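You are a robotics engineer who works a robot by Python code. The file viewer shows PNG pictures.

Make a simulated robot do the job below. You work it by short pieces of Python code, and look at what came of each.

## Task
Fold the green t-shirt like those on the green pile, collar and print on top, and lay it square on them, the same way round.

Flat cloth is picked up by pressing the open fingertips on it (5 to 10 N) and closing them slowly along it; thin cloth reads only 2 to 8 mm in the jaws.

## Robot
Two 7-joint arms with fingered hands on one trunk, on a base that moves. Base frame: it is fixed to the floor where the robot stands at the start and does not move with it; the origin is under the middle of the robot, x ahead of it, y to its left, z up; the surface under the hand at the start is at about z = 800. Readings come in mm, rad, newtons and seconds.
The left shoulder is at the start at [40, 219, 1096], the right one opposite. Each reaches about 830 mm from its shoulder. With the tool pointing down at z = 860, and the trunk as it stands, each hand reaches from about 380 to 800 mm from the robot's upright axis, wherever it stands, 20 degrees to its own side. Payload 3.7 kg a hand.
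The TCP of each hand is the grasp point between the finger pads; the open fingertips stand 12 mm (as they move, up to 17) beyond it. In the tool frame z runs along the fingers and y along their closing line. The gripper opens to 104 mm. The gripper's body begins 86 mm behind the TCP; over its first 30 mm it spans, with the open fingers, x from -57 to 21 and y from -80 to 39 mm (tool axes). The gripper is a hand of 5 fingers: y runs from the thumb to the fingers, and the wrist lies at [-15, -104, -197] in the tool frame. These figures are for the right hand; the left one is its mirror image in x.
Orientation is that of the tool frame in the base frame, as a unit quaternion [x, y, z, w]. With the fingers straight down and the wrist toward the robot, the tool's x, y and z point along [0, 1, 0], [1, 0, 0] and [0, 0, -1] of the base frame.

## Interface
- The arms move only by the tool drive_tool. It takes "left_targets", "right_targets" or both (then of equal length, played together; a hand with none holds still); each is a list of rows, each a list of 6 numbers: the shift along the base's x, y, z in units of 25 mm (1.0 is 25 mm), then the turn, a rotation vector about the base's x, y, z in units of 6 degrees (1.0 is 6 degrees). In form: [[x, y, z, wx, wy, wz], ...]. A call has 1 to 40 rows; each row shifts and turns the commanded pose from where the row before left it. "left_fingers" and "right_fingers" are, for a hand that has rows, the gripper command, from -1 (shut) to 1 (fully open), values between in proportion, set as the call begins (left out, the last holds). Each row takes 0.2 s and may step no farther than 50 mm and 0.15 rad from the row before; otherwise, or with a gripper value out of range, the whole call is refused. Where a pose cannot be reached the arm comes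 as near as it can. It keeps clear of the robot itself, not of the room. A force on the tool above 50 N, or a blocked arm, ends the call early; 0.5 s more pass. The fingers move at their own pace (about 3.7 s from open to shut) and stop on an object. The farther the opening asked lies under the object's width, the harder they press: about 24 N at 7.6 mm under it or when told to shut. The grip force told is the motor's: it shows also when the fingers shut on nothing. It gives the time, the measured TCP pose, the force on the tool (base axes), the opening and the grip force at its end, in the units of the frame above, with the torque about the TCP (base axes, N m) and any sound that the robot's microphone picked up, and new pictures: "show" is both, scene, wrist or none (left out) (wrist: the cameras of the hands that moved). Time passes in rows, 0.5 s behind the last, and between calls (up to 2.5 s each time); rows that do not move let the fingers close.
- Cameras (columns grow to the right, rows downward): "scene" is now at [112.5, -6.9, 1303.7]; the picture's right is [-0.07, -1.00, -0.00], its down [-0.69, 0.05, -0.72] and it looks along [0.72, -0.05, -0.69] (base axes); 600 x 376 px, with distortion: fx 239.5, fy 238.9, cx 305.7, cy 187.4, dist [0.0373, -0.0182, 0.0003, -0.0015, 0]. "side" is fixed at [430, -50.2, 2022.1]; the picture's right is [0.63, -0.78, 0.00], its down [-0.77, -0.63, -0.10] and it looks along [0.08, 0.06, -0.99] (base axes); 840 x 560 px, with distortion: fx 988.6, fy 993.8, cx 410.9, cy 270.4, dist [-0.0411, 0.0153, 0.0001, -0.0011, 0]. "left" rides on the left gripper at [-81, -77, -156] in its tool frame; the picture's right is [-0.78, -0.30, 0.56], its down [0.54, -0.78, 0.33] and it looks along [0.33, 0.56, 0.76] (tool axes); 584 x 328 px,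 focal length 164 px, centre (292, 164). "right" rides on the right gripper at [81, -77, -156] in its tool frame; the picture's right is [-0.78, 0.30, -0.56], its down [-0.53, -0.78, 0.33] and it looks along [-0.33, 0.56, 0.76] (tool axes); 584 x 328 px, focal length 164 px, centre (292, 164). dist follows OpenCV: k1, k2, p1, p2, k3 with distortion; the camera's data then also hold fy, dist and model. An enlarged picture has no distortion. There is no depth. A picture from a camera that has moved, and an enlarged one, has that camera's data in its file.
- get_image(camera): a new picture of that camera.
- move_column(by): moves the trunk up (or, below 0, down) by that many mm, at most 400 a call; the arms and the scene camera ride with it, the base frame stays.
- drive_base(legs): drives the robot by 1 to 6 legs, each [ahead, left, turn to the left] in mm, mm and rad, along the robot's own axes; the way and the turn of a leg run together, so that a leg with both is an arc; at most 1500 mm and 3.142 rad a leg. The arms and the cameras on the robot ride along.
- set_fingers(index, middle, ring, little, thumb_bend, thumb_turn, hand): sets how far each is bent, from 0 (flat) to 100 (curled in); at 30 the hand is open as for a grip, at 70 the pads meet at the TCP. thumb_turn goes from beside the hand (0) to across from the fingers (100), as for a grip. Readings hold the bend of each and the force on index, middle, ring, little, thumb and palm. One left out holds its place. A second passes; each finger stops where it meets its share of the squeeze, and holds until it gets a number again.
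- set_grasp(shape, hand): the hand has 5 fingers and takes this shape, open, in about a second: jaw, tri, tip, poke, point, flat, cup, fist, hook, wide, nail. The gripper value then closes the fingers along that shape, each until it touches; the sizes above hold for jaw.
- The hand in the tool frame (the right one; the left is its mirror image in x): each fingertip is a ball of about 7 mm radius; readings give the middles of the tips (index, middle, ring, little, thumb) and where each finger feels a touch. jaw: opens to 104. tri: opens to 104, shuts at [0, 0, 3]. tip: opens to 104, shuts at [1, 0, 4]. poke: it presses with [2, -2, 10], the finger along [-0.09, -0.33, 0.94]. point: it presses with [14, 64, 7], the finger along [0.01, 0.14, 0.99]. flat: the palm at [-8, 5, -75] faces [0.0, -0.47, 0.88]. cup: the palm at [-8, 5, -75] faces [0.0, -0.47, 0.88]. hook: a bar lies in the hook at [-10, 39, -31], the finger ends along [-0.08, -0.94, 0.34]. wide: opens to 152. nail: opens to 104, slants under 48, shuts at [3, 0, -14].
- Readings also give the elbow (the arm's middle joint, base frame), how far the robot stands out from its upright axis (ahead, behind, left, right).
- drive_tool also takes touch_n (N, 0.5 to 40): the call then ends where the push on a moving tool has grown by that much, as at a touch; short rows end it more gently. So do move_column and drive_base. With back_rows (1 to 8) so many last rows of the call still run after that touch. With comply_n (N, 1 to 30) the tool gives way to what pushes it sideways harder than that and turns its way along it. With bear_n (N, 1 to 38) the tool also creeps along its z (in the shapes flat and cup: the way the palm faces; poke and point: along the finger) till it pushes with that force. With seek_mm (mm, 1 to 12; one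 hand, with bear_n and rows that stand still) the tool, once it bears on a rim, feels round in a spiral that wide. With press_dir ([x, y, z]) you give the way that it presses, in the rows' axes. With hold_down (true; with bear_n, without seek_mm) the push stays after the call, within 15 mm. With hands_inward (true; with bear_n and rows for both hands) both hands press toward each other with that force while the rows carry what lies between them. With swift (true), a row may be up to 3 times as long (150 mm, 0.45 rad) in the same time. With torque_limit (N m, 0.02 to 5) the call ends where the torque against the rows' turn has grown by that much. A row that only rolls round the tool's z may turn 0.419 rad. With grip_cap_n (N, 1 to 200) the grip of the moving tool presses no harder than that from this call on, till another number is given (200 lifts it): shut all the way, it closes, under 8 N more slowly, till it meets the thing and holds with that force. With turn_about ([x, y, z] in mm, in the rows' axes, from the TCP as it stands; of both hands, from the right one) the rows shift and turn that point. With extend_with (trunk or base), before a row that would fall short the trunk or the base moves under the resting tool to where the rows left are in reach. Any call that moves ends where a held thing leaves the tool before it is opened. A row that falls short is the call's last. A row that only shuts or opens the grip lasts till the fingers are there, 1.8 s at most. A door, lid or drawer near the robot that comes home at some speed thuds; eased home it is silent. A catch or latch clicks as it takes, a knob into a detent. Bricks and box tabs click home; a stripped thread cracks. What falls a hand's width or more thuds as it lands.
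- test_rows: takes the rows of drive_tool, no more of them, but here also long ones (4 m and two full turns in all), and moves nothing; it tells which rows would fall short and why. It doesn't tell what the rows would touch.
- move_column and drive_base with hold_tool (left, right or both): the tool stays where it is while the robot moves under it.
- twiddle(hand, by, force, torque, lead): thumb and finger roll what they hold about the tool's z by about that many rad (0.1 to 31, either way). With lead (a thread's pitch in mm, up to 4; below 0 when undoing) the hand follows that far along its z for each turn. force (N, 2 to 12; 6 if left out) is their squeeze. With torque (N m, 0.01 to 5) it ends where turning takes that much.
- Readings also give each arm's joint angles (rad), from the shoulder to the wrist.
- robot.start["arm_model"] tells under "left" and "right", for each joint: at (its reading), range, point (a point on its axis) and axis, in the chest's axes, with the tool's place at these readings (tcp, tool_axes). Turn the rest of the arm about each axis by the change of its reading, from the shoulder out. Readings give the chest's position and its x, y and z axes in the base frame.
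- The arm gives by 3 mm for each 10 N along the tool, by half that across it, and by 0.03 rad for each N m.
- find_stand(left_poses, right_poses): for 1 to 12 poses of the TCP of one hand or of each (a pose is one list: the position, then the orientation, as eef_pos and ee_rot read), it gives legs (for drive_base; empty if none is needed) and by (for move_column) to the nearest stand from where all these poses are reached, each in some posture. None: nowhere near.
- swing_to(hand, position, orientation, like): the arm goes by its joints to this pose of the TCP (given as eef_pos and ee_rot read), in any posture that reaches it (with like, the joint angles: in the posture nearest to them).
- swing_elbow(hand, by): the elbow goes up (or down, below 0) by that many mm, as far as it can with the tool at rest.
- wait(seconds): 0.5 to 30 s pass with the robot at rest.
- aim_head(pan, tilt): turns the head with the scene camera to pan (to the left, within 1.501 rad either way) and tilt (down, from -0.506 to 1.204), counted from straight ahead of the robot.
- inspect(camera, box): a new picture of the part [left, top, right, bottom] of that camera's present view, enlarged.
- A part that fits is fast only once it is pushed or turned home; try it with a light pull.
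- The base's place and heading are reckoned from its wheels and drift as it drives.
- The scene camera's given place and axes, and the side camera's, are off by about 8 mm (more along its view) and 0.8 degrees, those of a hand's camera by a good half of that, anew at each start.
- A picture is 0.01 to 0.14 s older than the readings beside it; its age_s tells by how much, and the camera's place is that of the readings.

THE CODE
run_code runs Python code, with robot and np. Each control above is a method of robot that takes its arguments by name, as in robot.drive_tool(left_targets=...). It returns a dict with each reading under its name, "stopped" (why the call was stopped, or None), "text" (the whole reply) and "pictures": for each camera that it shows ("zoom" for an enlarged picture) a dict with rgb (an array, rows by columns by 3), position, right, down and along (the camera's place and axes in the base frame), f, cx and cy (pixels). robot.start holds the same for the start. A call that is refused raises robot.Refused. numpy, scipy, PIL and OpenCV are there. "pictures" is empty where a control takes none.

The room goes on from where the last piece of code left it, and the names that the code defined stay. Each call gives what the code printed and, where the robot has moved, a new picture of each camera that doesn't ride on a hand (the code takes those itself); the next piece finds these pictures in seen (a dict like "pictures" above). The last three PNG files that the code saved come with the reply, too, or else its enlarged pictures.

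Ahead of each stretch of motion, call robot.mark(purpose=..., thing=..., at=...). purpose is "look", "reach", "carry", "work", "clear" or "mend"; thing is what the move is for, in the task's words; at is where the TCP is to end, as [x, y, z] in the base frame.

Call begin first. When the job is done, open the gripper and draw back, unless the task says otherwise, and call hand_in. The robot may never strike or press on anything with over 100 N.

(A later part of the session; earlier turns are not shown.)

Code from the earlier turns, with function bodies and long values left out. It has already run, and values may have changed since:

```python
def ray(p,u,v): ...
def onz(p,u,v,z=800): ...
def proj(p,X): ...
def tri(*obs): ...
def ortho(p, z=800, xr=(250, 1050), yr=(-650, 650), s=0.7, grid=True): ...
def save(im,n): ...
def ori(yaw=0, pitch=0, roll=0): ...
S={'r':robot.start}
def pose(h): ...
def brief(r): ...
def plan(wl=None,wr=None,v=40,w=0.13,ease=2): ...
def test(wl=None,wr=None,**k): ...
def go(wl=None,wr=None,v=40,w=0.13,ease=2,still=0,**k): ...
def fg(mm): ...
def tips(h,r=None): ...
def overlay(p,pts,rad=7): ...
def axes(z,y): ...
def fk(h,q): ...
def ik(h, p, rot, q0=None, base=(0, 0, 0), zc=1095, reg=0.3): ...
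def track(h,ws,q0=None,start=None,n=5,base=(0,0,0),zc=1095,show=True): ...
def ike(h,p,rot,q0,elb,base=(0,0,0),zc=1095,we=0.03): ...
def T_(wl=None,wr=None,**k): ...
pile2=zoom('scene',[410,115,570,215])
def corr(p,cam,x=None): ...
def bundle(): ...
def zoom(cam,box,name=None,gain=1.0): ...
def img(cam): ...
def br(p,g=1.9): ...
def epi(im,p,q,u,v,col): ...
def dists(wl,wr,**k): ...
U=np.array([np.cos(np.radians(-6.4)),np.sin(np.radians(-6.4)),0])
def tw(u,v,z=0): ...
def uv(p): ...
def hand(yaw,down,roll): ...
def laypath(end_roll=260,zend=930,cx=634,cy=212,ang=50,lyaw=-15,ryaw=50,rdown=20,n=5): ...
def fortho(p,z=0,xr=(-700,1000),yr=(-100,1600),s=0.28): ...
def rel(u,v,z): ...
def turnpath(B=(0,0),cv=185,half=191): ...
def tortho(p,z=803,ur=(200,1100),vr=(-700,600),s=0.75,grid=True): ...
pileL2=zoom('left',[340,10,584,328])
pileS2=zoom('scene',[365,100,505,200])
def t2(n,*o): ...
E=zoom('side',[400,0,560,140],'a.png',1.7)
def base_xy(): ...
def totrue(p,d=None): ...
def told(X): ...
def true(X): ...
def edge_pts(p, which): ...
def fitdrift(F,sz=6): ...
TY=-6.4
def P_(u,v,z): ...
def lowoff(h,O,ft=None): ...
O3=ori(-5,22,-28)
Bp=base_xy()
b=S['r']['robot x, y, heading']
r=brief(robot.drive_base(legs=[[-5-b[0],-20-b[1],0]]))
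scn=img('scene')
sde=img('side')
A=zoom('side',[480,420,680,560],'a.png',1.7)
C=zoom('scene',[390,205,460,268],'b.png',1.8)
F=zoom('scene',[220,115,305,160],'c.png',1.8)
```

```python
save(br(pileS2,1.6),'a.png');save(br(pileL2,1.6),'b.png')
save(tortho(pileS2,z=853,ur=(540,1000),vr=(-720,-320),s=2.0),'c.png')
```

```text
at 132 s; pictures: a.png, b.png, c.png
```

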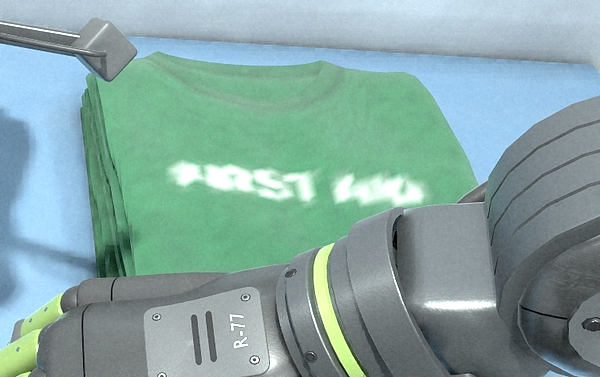

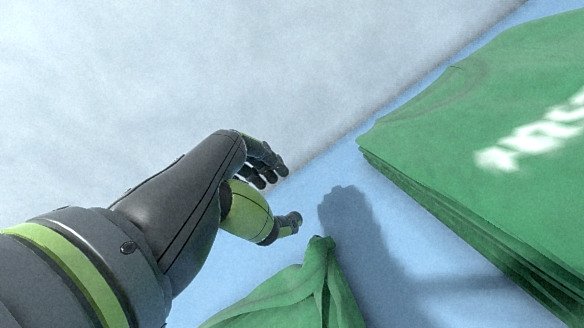

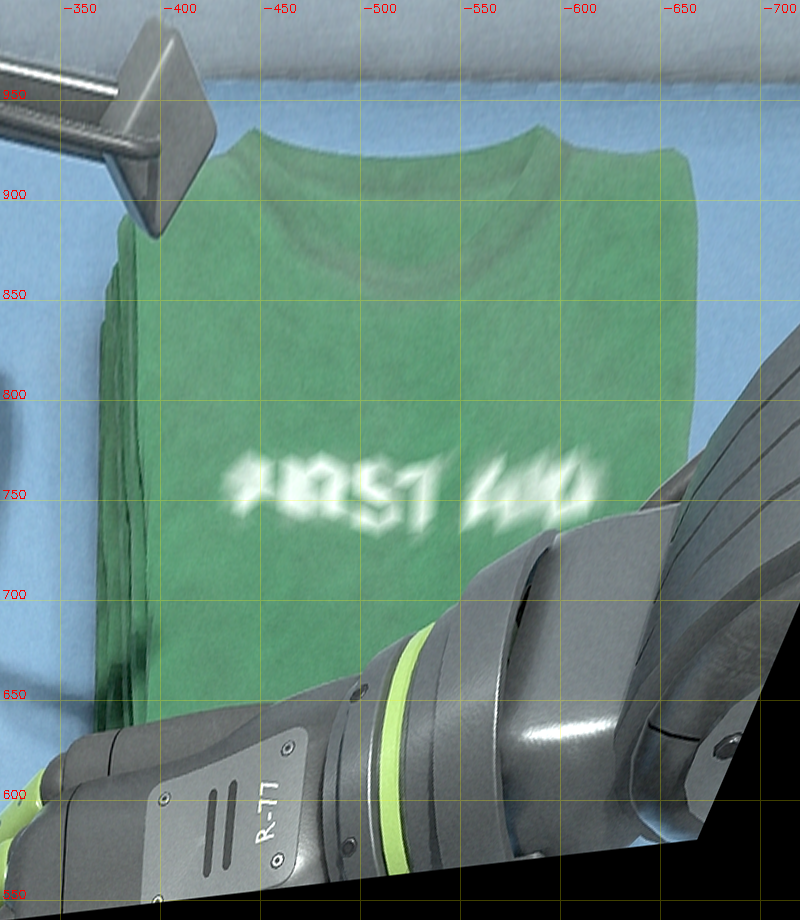

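```python
for X in fitdrift([((A,313,252),(C,191,114),811),((A,388,233),(C,216,78),812),((A,476,404),(C,384,96),828),((E,665,410),(F,485,156),814),((E,545,497),(F,453,222),811),((E,200,180),(F,138,193),817)]): print(X)
p2=corr(pile2,'scene') if 'corrd' not in pile2 else pile2
save(br(pile2,1.6),'a.png')
save(tortho(corr(pile2,'scene'),z=853,ur=(540,1000),vr=(-720,-320),s=2.0),'b.png')
H=zoom('scene',[170,180,300,280],'c.png',1.8)
```

```text
drift [-0.2  0.7  0.7] rms 0.3129997695359179
[ 457.2 -206.7  810. ]
[ 477.2 -219.2  809.3]
[ 459.5 -269.9  831.5]
[777.5 133.6 814.8]
[732.6 140.9 809.3]
[725.7 287.2 816.5]
at 132 s; pictures: a.png, b.png, c.png
```

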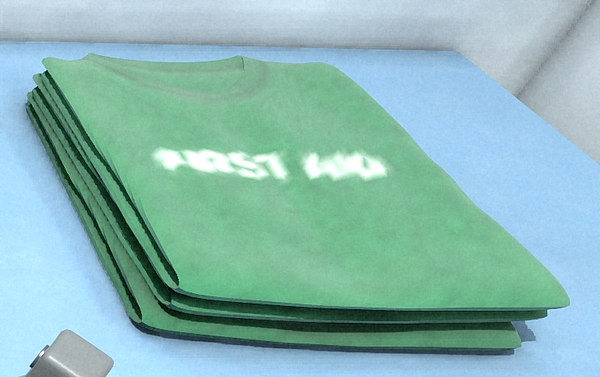

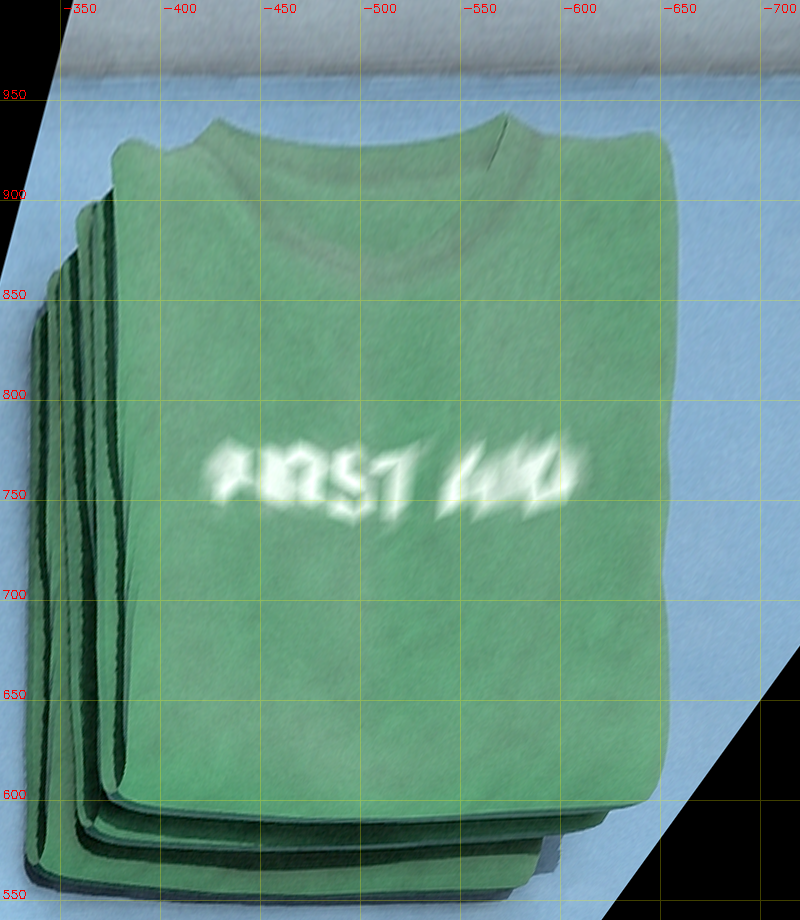

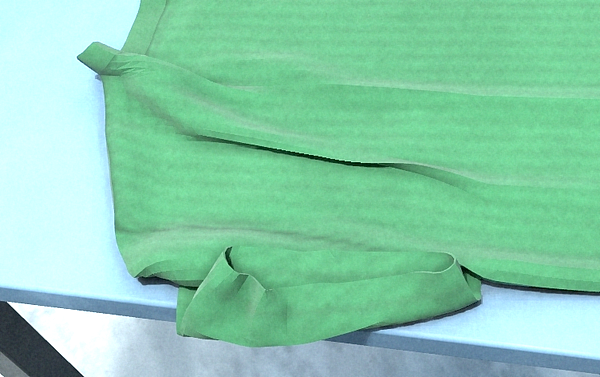

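```python
OL=ori(-90+TY);OR=ori(90+TY,25)
gR=P_(447,-258,825);gL=P_(375,260,830)
wl=[(P_(375,320,920),ori(-65)),(gL,OL)];wr=[(P_(465,-300,900),ori(70,22)),(gR+[0,-8,32],OR)]
t=T_(wl+[(P_(332,274,817),OL),(P_(332,274,817),OL),(P_(332,274,817),OL)],wr+[(gR,OR),(P_(430,-295,860),ori(45,18)),(P_(385,-325,825),ori(0,10))])
if 'every row' in t['text']:
    robot.mark(purpose='work',thing='green t-shirt, draw out the pleat at the neck',at=P_(332,274,817).tolist())
    r=go(wl,wr,v=32)
    W=zoom('right',[220,130,380,270]);save(overlay(W,list(tips('right'))+[P_(459.5,-269.9,831.5),P_(457.2,-206.7,810)]),'a.png')
    WL=zoom('left',[200,100,420,300]);save(overlay(WL,list(tips('left'))+[P_(350,288,808),P_(460,366,830)]),'b.png')
    C2=zoom('scene',[380,190,490,275]);save(overlay(C2,tips('right')),'c.png')
```

```text
27 27 every row is in reach
t 135.3 stopped: None
  left [405.4, 209.9, 831.0] F [-0.3, 0.5, -0.2] gap 48.1 grip 0.1 ff [0.0, 0.1, 0.0, 0.0, 0.1, 0.1]
  right [412.6, -321.3, 856.4] F [0.3, 0.9, -0.1] gap 36.3 grip 0.0 ff [0.1, 0.0, 0.1, 0.0, 0.0, 0.0]
   left joints allow a turn about the tool's z of: [2.443, -3.316] | right joints allow a turn about the tool's z of: [0.873, -1.92]
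at 135 s; pictures: scene, side, a.png, b.png, c.png
```

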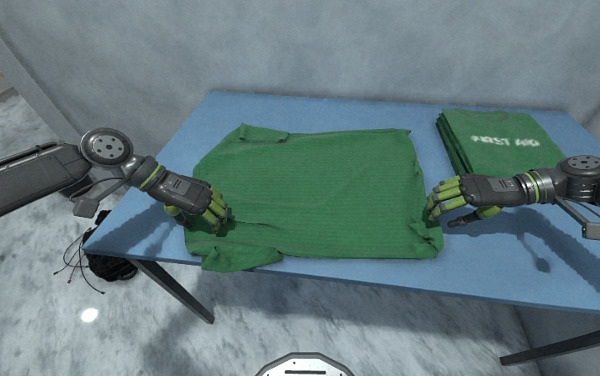

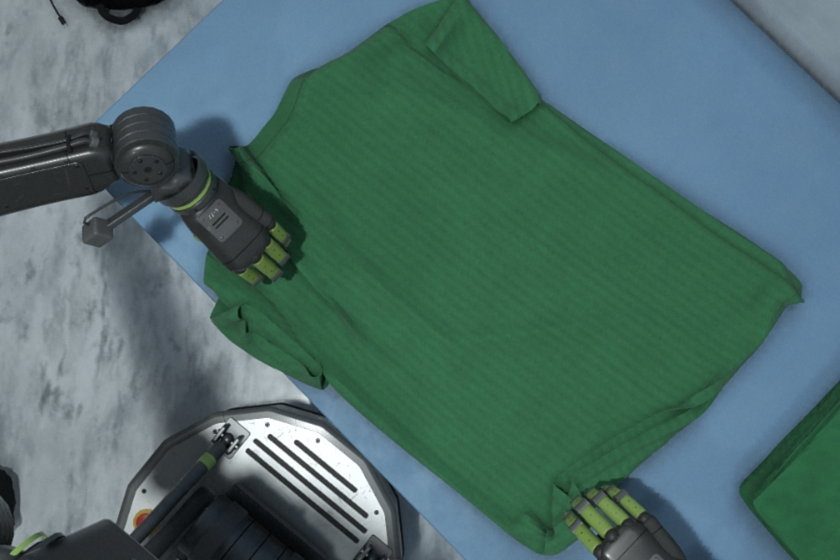

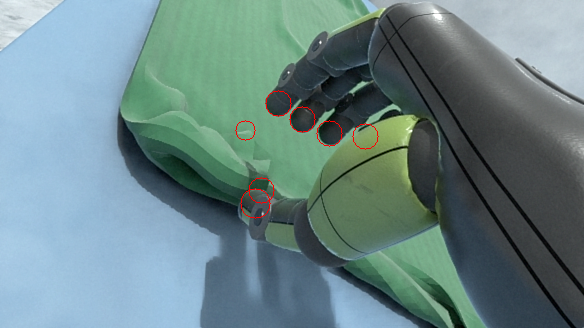

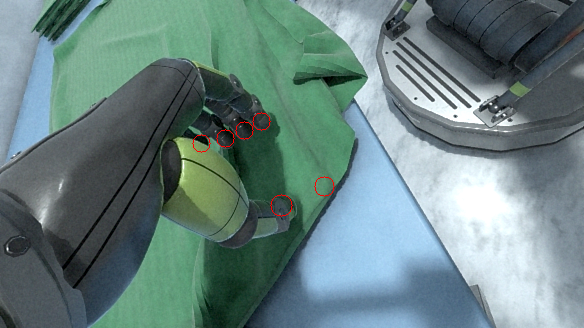

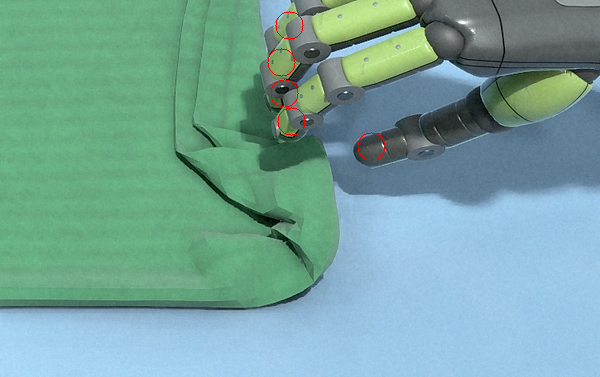

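```python
r=brief(robot.drive_tool(left_targets=[[0,0,-0.14,0,0,0]]*8,touch_n=2.5))
print(uv(true(pose('left')[0])))
d=(P_(333,272,0)-P_(375,260,0))/25/6
r=brief(robot.drive_tool(left_targets=[[d[0],d[1],0,0,0,0]]*6,bear_n=3))
print(uv(true(pose('left')[0])))
save(tortho(img('scene'),z=806,ur=(250,650),vr=(0,450),s=2),'a.png');WL=zoom('left',[160,60,420,328],'b.png',1.6)
```

```text
t 137.1 stopped: stopped in row 6 (left hand): the force on the tool changed by as much as was asked; the commanded pose now lies on the row's line, as far along as the tool got
  left [405.1, 209.7, 815.5] F [-0.4, 0.6, 1.0] gap 49.5 grip 0.0 ff [0.0, 0.0, 0.0, 0.0, 0.0, 0.0]
  right [412.7, -321.3, 856.3] F [0.3, 0.8, -0.2] gap 36.3 grip 0.0 ff [0.0, 0.1, 0.0, 0.1, 0.1, 0.0]
   left joints allow a turn about the tool's z of: [2.443, -3.316] | stopped in row 6 (left hand): the force on the tool changed by as much as was asked; the commanded pose now lies on the row's line, as far along as the tool got
[375.4 259.1 815.5]
t 138.7 stopped: None
  left [364.8, 227.0, 815.1] F [1.1, 0.2, 3.5] gap 49.9 grip 0.1 ff [0.0, 0.0, 0.1, 0.0, 0.0, 0.0]
  right [412.3, -321.3, 856.4] F [0.3, 0.6, -0.2] gap 36.3 grip 0.1 ff [0.0, 0.1, 0.0, 0.1, 0.0, 0.0]
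   left joints allow a turn about the tool's z of: [2.443, -3.316]
[333.2 271.2 815.1]
at 140 s; pictures: scene, side, a.png, b.png
```

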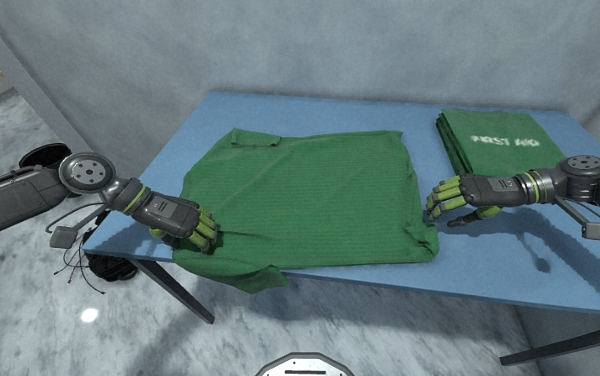

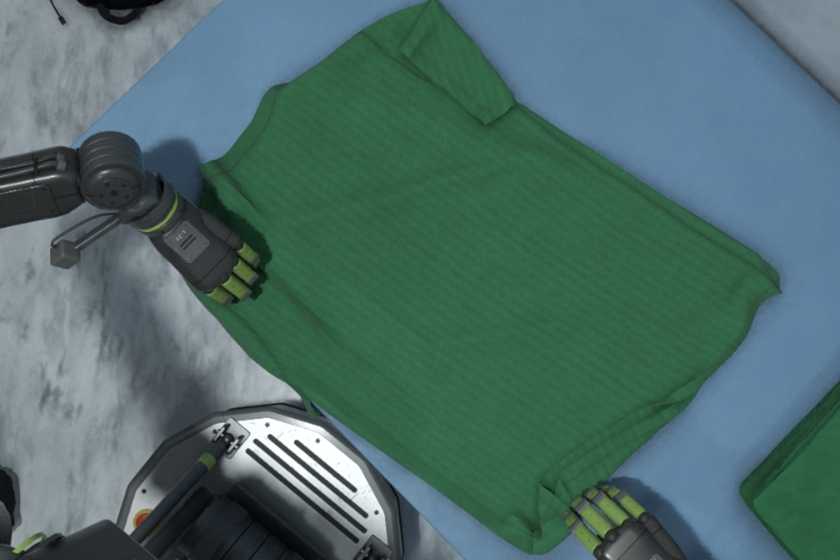

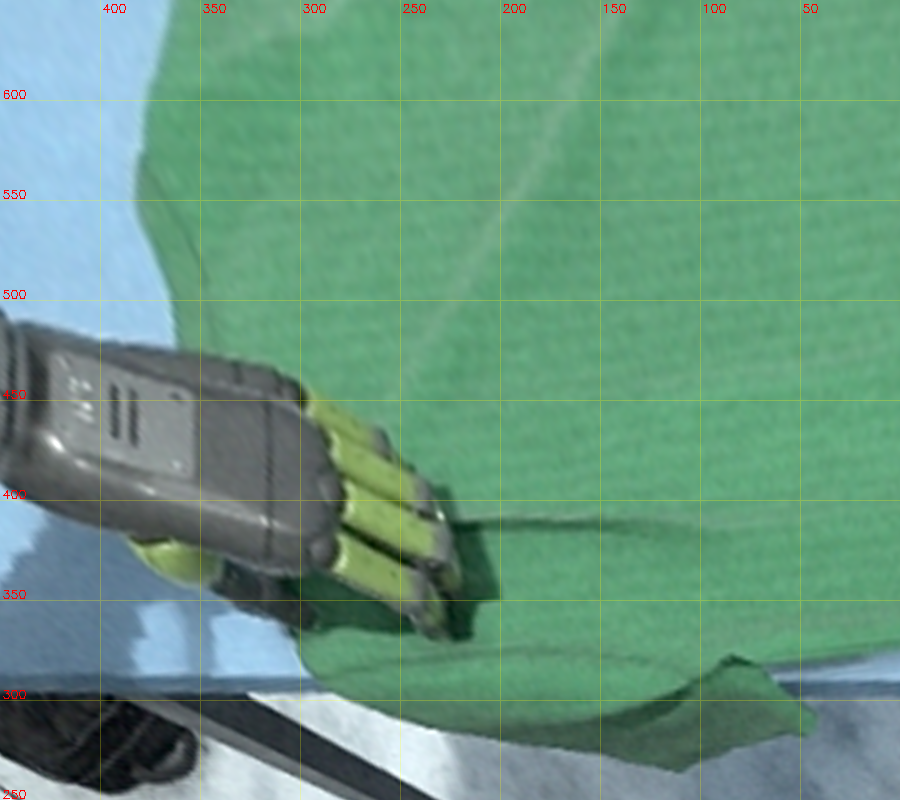

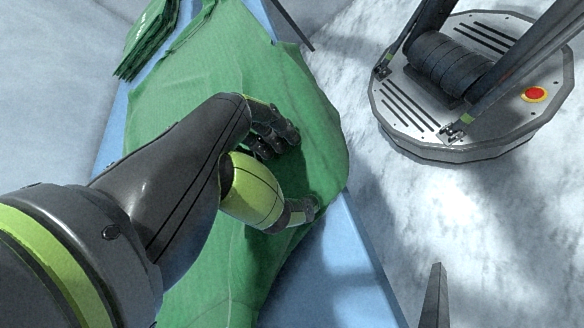

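```python
robot.mark(purpose='mend',thing='green t-shirt, pleat at the neck',at=P_(410,305,816).tolist())
r=go([(P_(345,280,850),ori(-80)),(P_(408,305,865),ori(TY))],None,v=25,left_fingers=fg(64))
WL=zoom('left',[200,100,460,328],'a.png',1.6);H=zoom('scene',[150,165,300,295],'b.png',1.8)
save(tortho(img('side'),z=806,ur=(250,950),vr=(-400,450),s=1.3),'c.png')
```

```text
t 143.5 stopped: None
  left [443.8, 251.7, 863.5] F [-0.1, 0.3, -0.6] gap 65.5 grip 0.0 ff [0.0, 0.1, 0.0, 0.0, 0.0, 0.0]
  right [412.6, -321.2, 856.4] F [0.3, 0.7, -0.2] gap 36.3 grip 0.0 ff [0.1, 0.0, 0.2, 0.0, 0.1, 0.0]
   left joints allow a turn about the tool's z of: [3.665, -2.094]
at 144 s; pictures: scene, side, a.png, b.png, c.png
```

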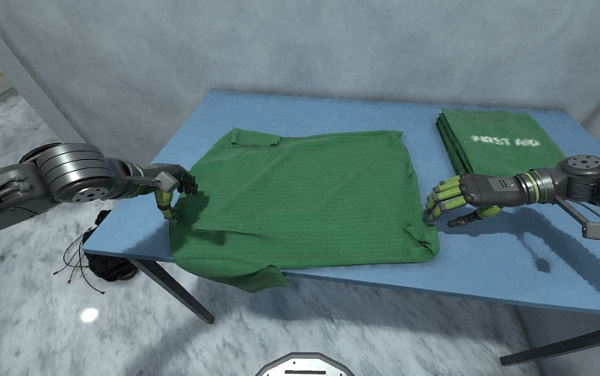

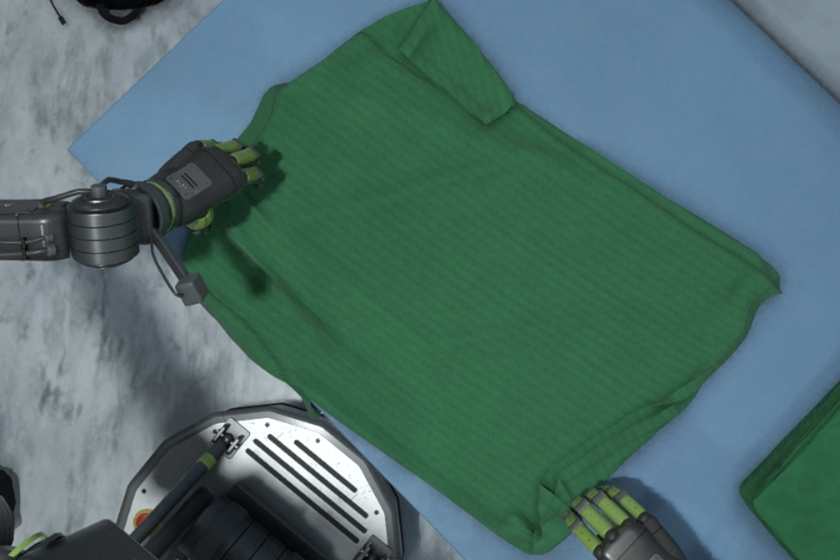

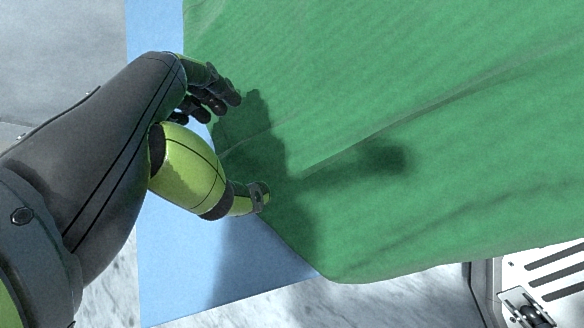

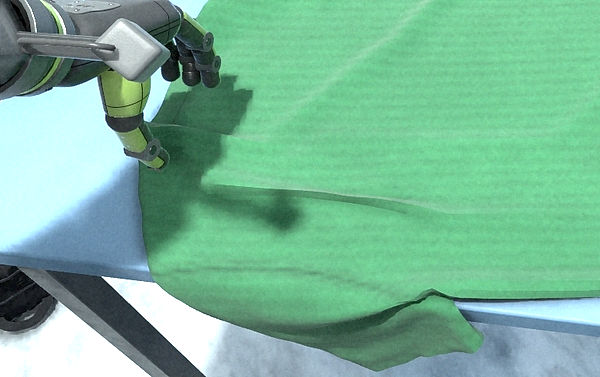

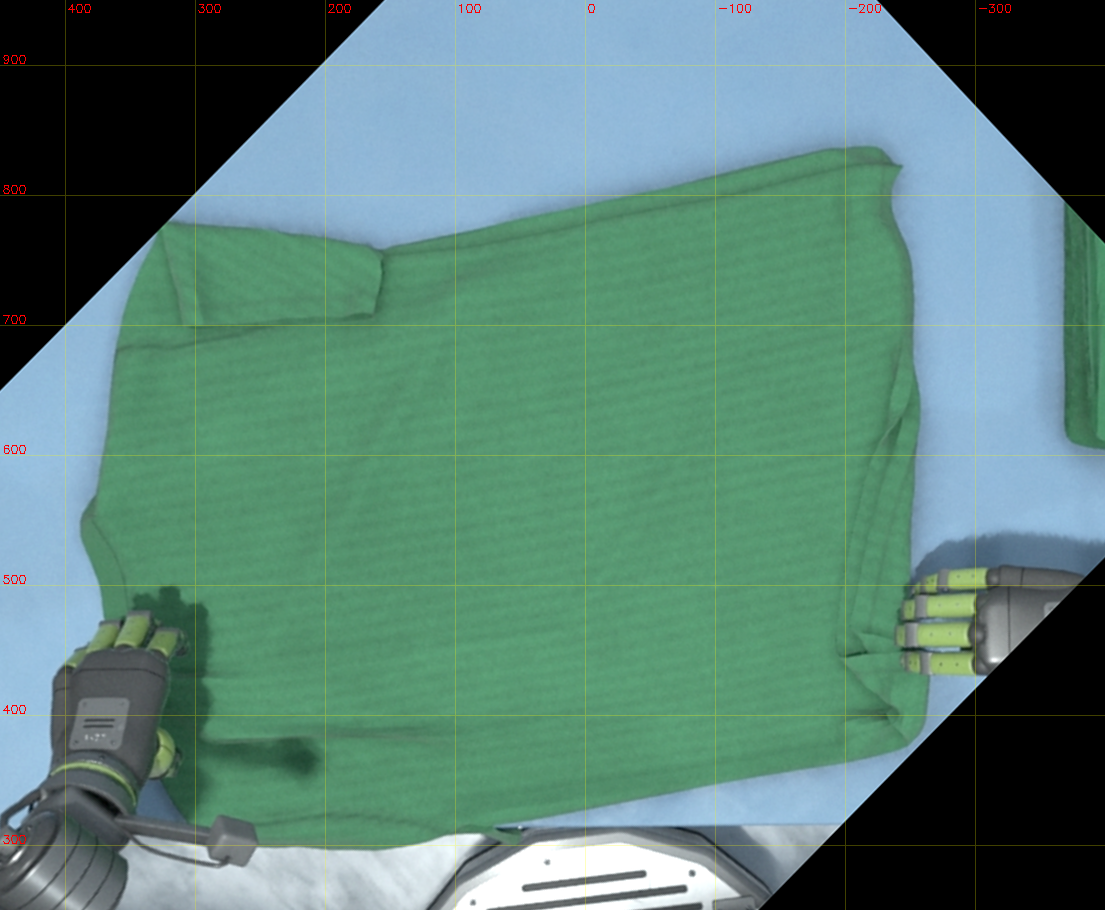

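```python
r=go([(P_(407,303,828),None)],None,v=20,ease=0)
r=brief(robot.drive_tool(left_targets=[[0,0,-0.14,0,0,0]]*7,touch_n=3))
d=U*22/25/7
r=brief(robot.drive_tool(left_targets=[[d[0],d[1],0,0,0,0]]*7+[[0]*6],bear_n=5,left_fingers=1))
print(uv(true(pose('left')[0])))
WL=zoom('left',[200,100,460,328],'a.png',1.6);H=zoom('scene',[150,165,300,295],'b.png',1.8)
save(tortho(img('side'),z=806,ur=(250,950),vr=(-400,450),s=1.3),'c.png')
```

```text
t 144.4 stopped: None
  left [441.5, 249.4, 828.4] F [-0.1, 0.2, 0.1] gap 65.5 grip 0.0 ff [0.0, 0.0, 0.1, 0.1, 0.1, 0.0]
  right [412.5, -321.2, 856.4] F [0.2, 0.7, -0.2] gap 36.3 grip 0.1 ff [0.0, 0.0, 0.0, 0.0, 0.1, 0.0]
   left joints allow a turn about the tool's z of: [3.665, -2.094]
t 146.0 stopped: stopped in row 6 (left hand): the force on the tool changed by as much as was asked; the commanded pose now lies on the row's line, as far along as the tool got
  left [441.6, 248.7, 815.9] F [-0.2, 0.4, 1.1] gap 65.5 grip 0.1 ff [0.0, 0.0, 0.0, 0.0, 0.0, 0.0]
  right [412.4, -321.2, 856.4] F [0.2, 1.0, -0.1] gap 36.3 grip 0.0 ff [0.0, 0.1, 0.0, 0.0, 0.0, 0.1]
   left joints allow a turn about the tool's z of: [3.665, -2.094] | stopped in row 6 (left hand): the force on the tool changed by as much as was asked; the commanded pose now lies on the row's line, as far along as the tool got
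t 147.8 stopped: None
  left [463.6, 245.8, 814.6] F [-1.6, 0.0, 6.0] gap 96.8 grip 0.2 ff [0.1, 0.0, 0.0, 0.0, 0.1, 0.0]
  right [412.2, -321.5, 856.7] F [0.4, 0.8, -0.3] gap 36.3 grip 0.0 ff [0.0, 0.0, 0.1, 0.1, 0.0, 0.1]
   left joints allow a turn about the tool's z of: [3.491, -2.094]
[428.9 302.2 814.6]
at 149 s; pictures: scene, side, a.png, b.png, c.png
```

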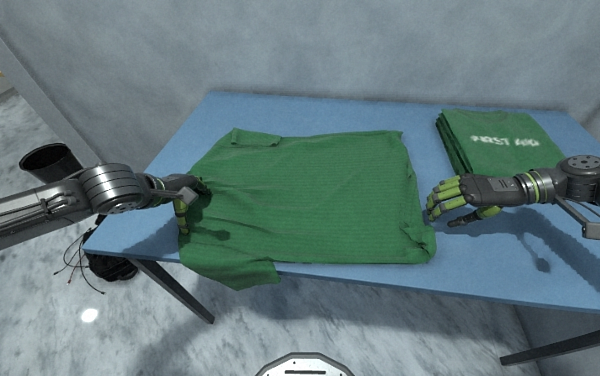

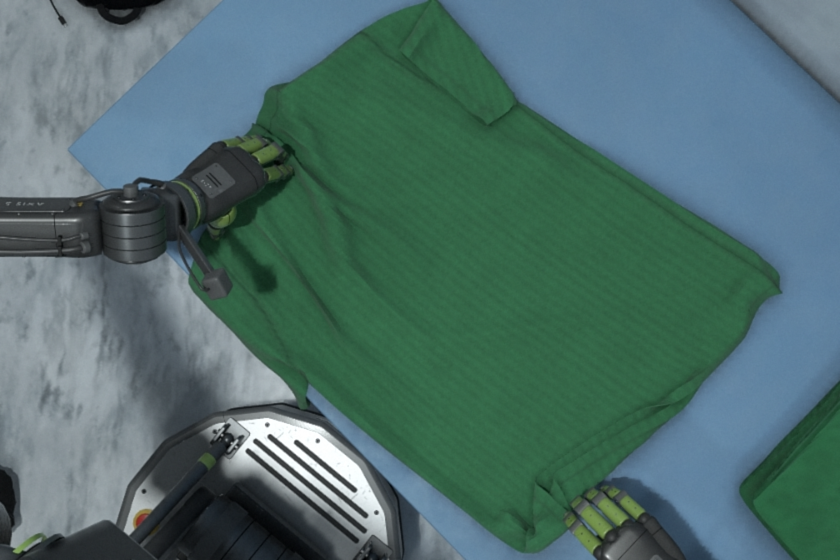

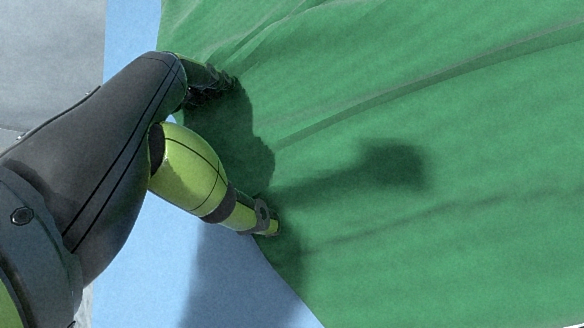

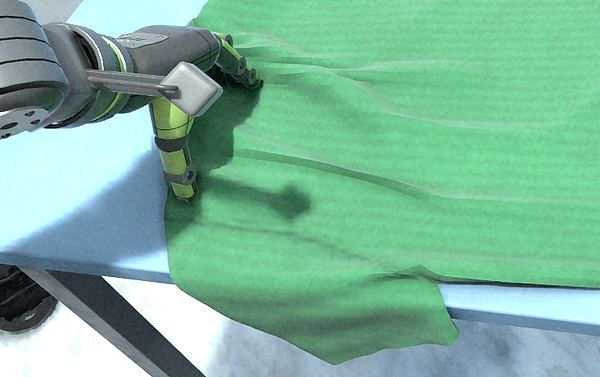

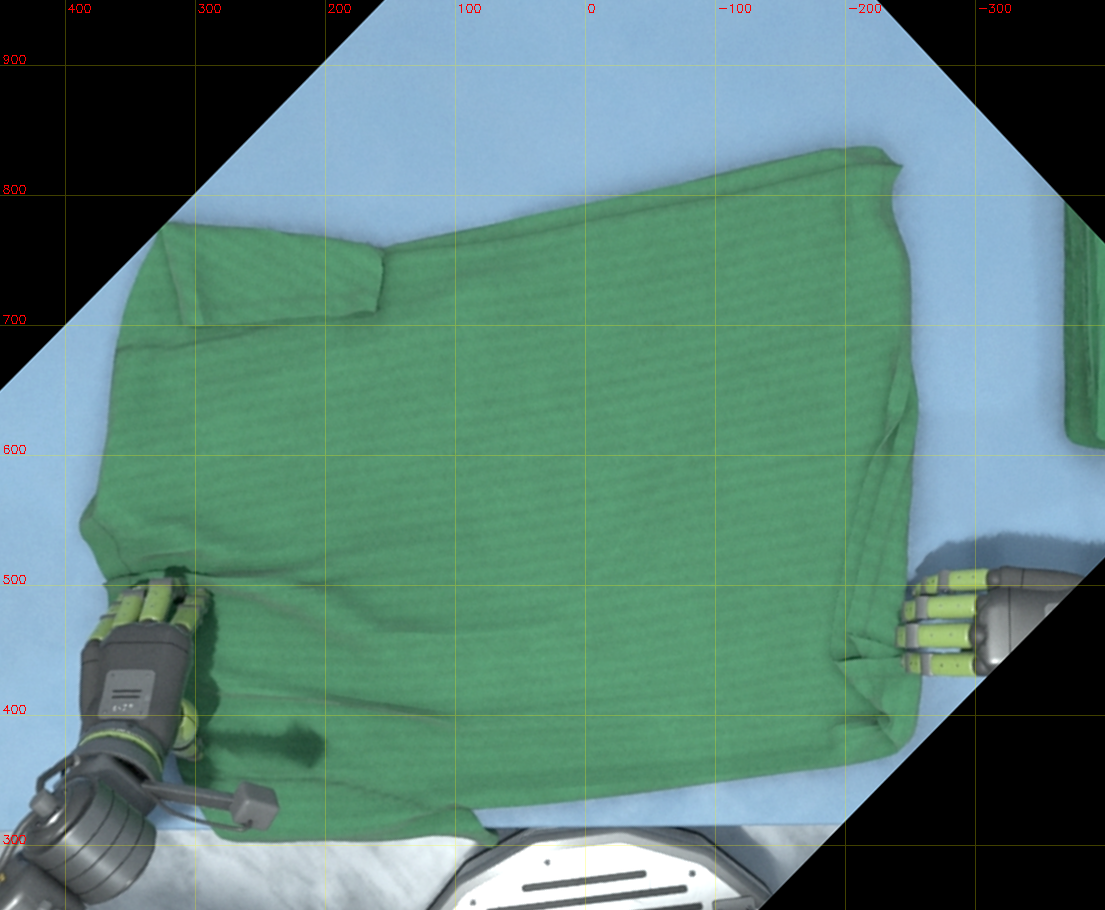

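```python
A=zoom('side',[470,420,670,560],'a.png',1.7);C=zoom('scene',[385,205,455,268],'b.png',1.8);W=zoom('right',[220,130,380,270],'c.png',1.7)
```

```text
at 152 s; pictures: a.png, b.png, c.png
```

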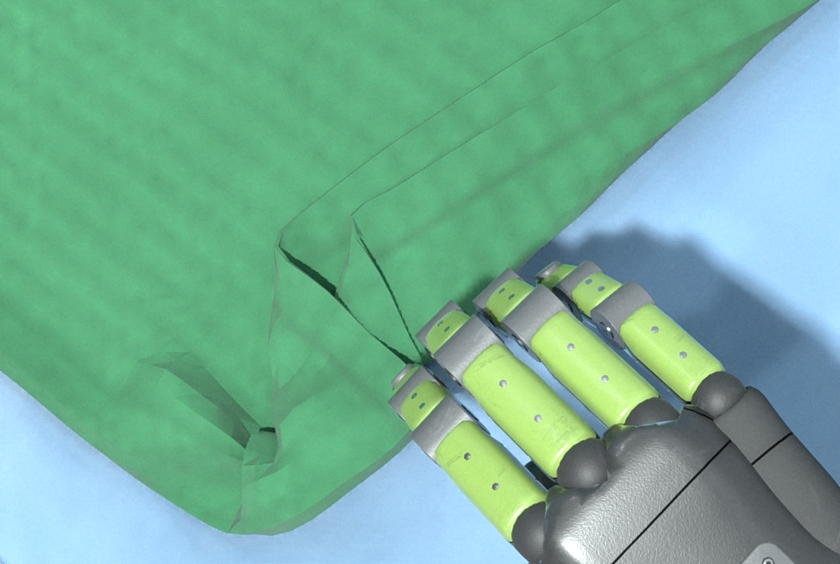

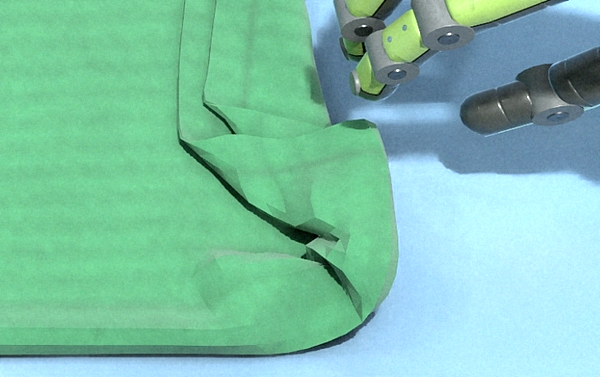

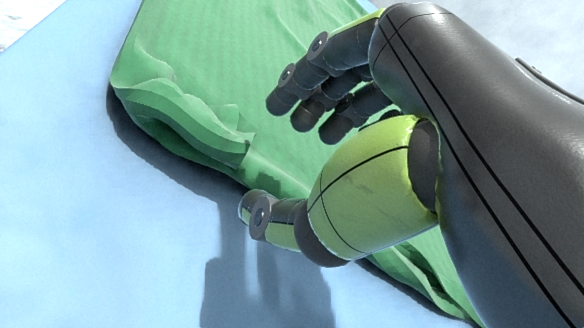

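```python
X,e=tri((C,372,124),(W,249,145));tip=uv(true(X));print(tip,e,uv(onz(A,279,243,810)),uv(onz(A,405,440,825)),uv(onz(A,290,530,815)))
gR=P_(447-10,-258+15,824.5)
print(uv(true(gR)))
if abs(tip[0]-449)<9 and abs(tip[1]+254)<9:
    robot.mark(purpose='reach',thing='green t-shirt, near hem corner',at=gR.tolist())
    r=go(None,[(gR+[0,-10,8],OR),(gR,OR)],v=10,ease=1)
    W=zoom('right',[220,130,380,270],'a.png',1.7)
    r=brief(robot.drive_tool(right_targets=[[0]*6]*7,right_fingers=-1));print(r['right_fingertips'])
    W=zoom('right',[220,130,380,270],'b.png',1.7);C=zoom('scene',[385,205,475,275],'c.png',1.8)
```

```text
[ 442.7 -251.3  836.3] [2.091035348396328, 2.0910353483960074] [ 443.  -190.2  810. ] [ 428.8 -254.4  825. ] [ 385.6 -251.1  815. ]
[ 437.  -243.   824.5]
t 153.6 stopped: None
  left [463.7, 245.8, 814.4] F [-2.1, 0.1, 5.9] gap 97.3 grip 0.0 ff [0.0, 0.0, 0.0, 0.0, 0.0, 0.0]
  right [403.5, -295.9, 824.4] F [-0.1, 0.9, 0.1] gap 36.3 grip 0.1 ff [0.0, 0.0, 0.0, 0.0, 0.1, 0.1]
   right joints allow a turn about the tool's z of: [0.873, -2.094]
t 157.6 stopped: None
  left [463.8, 245.5, 814.4] F [-1.5, -0.2, 5.8] gap 103.7 grip 0.0 ff [0.0, 0.0, 0.1, 0.1, 0.0, 0.0]
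  right [403.7, -296.2, 824.6] F [0.0, 0.9, -0.1] gap 0.0 grip 24.1 ff [0.1, 0.0, 0.0, 0.0, 0.0, 0.0]
   right joints allow a turn about the tool's z of: [0.873, -2.094]
[[8.0, 3.0, 3.7], [-9.6, 2.3, 4.4], [-27.7, 0.7, 1.2], [-42.9, 0.6, -11.1], [-2.6, -5.7, 2.2]]
at 158 s; pictures: scene, side, a.png, b.png, c.png
```

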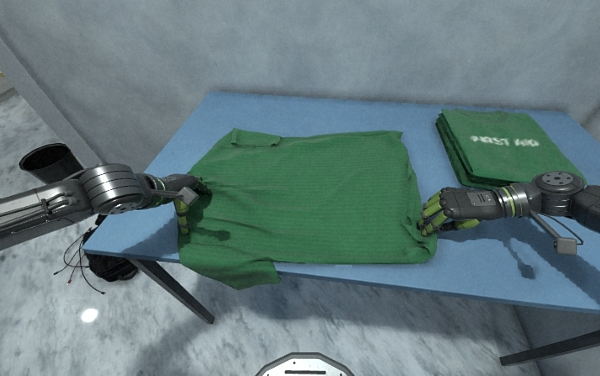

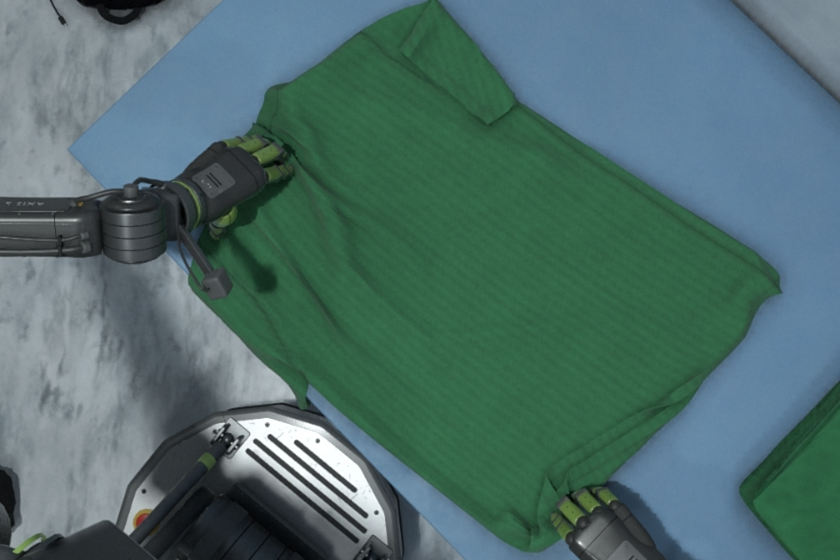

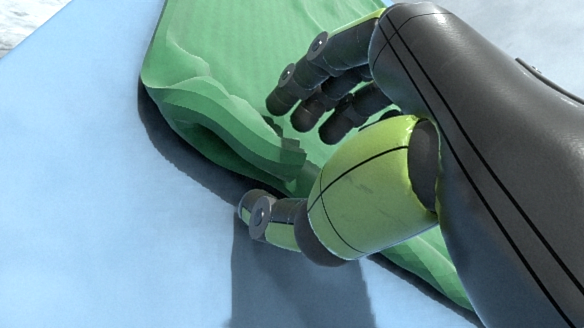

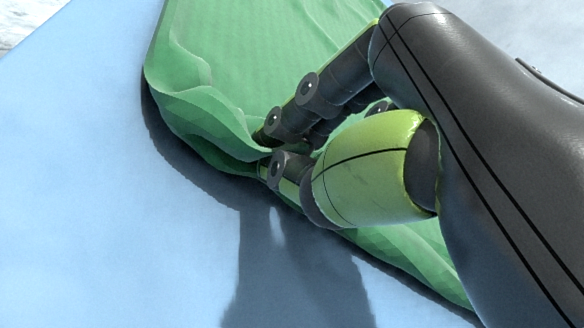

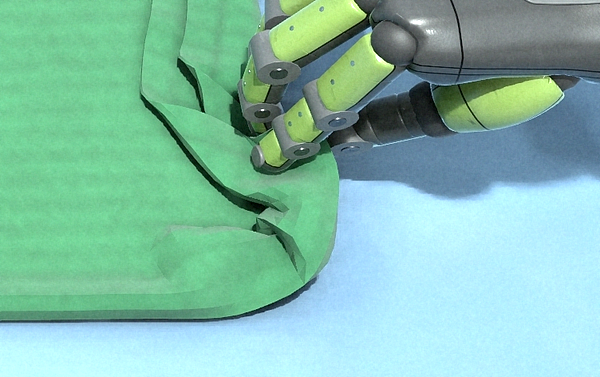

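```python
robot.mark(purpose='work',thing='green t-shirt, unfold the near hem corner',at=P_(382,-298,826).tolist())
r=go(None,[(P_(425,-272,858),ori(60,22)),(P_(395,-296,850),ori(25,18)),(P_(380,-300,830),ori(5,15))],v=15,ease=1)
A=zoom('side',[450,330,750,560],'a.png',1.7);C=zoom('scene',[370,150,500,290],'b.png',1.8);W=zoom('right',[120,60,380,300],'c.png',1.7)
```

```text
t 160.7 stopped: None
  left [463.3, 245.8, 814.1] F [-0.4, -0.2, 4.5] gap 103.5 grip 0.1 ff [0.2, 0.1, 0.0, 0.0, 0.0, 0.0]
  right [341.6, -346.7, 829.1] F [0.2, 0.1, -0.3] gap 0.0 grip 24.1 ff [0.1, 0.0, 0.1, 0.0, 0.1, 0.0]
   right joints allow a turn about the tool's z of: [0.0, -0.349]
at 161 s; pictures: scene, side, a.png, b.png, c.png
```

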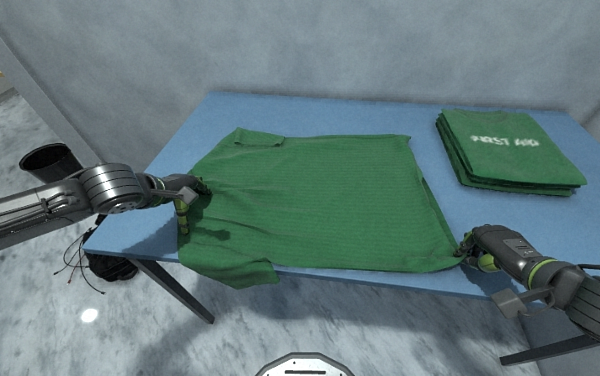

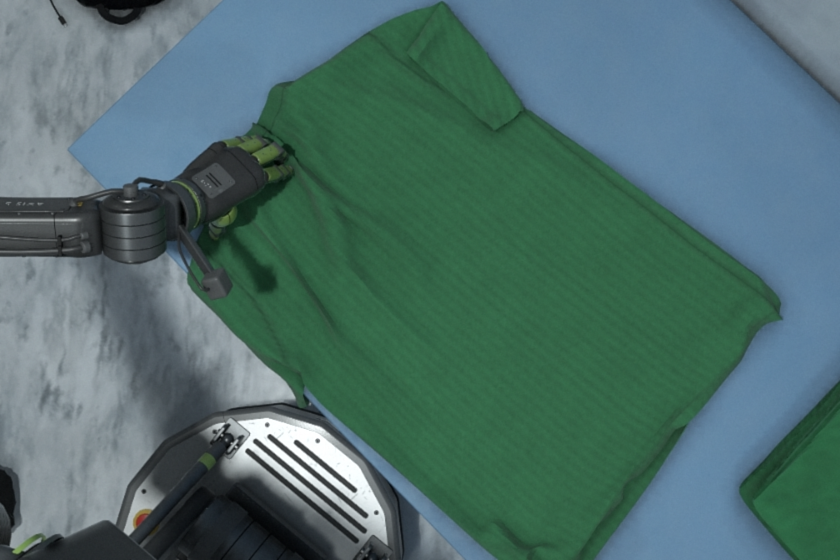

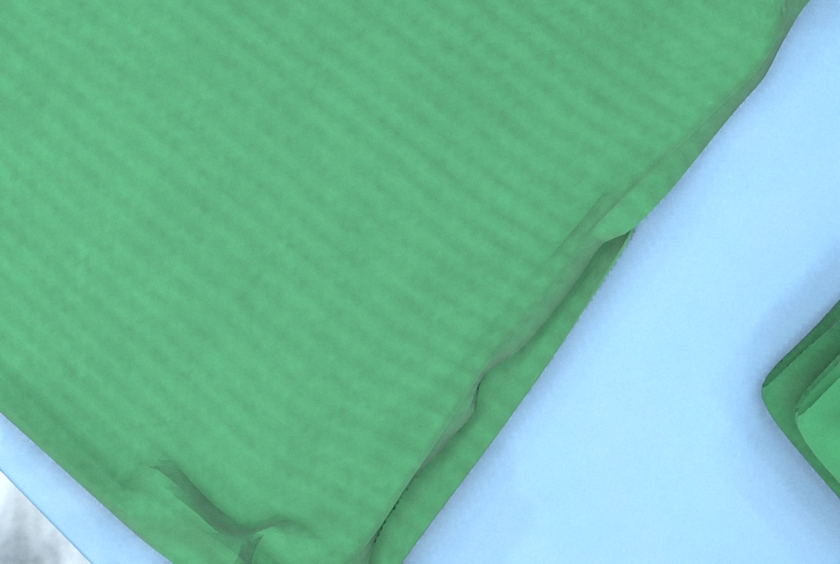

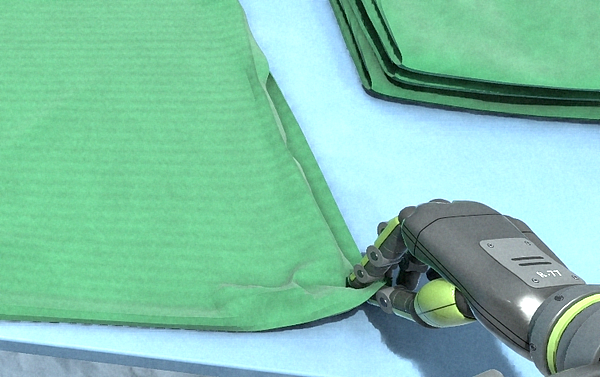

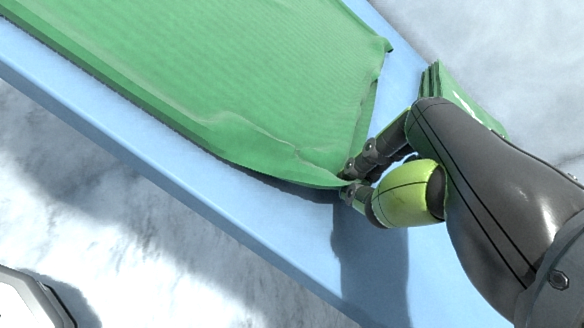

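```python
robot.mark(purpose='clear',thing='green t-shirt, near hem corner',at=P_(520,-330,930).tolist())
r=robot.drive_tool(right_targets=[[0]*6]*4,right_fingers=fg(34));S['r']=r
pl_=pose('left')[0]
wl=[(pl_+[0,0,25],None),(pl_+[15,5,70],ori(-5,8)),(P_(560,290,930),ori(-5,25))]
wr=[(P_(372,-325,832),ori(8,15)),(P_(385,-335,880),ori(10,12)),(P_(520,-300,940),ori(0,5))]
t=T_(wl,wr,v=28)
if 'every row' in t['text']:
    r=go(wl,wr,v=28,left_fingers=fg(10))
    robot.mark(purpose='reach',thing='green t-shirt, far sleeve',at=P_(750,250,822).tolist())
    r=brief(robot.drive_base(legs=[[125,-10,0]]));print(r['robot x, y, heading'],r['stands out'])
    save(tortho(img('side'),z=806,ur=(250,950),vr=(-400,450),s=1.3),'a.png');save(tortho(img('scene'),z=806,ur=(250,950),vr=(-400,450),s=1.3),'b.png')
```

```text
11 11 every row is in reach
t 165.6 stopped: None
  left [591.9, 218.0, 926.1] F [-0.4, 0.4, 0.3] gap 9.9 grip 0.0 ff [0.1, 0.0, 0.1, 0.0, 0.1, 0.0]
  right [479.8, -361.7, 939.8] F [-0.4, 0.5, -0.3] gap 35.2 grip 0.0 ff [0.1, 0.0, 0.1, 0.0, 0.0, 0.0]
   left joints allow a turn about the tool's z of: [0.524, -2.269] | right joints allow a turn about the tool's z of: [2.618, -3.316]
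t 167.5 stopped: None
  left [717.1, 206.0, 926.4] F [-0.4, 0.4, -0.3] gap 9.9 grip 0.0 ff [0.0, 0.0, 0.0, 0.1, 0.0, 0.0]
  right [603.6, -373.6, 939.8] F [0.0, 0.2, 0.1] gap 35.2 grip 0.0 ff [0.0, 0.1, 0.0, 0.0, 0.0, 0.0]
   
[121.4, -34.4, -0.009] [630.0, 380.0, 550.0, 590.0]
at 168 s; pictures: scene, side, a.png, b.png
```

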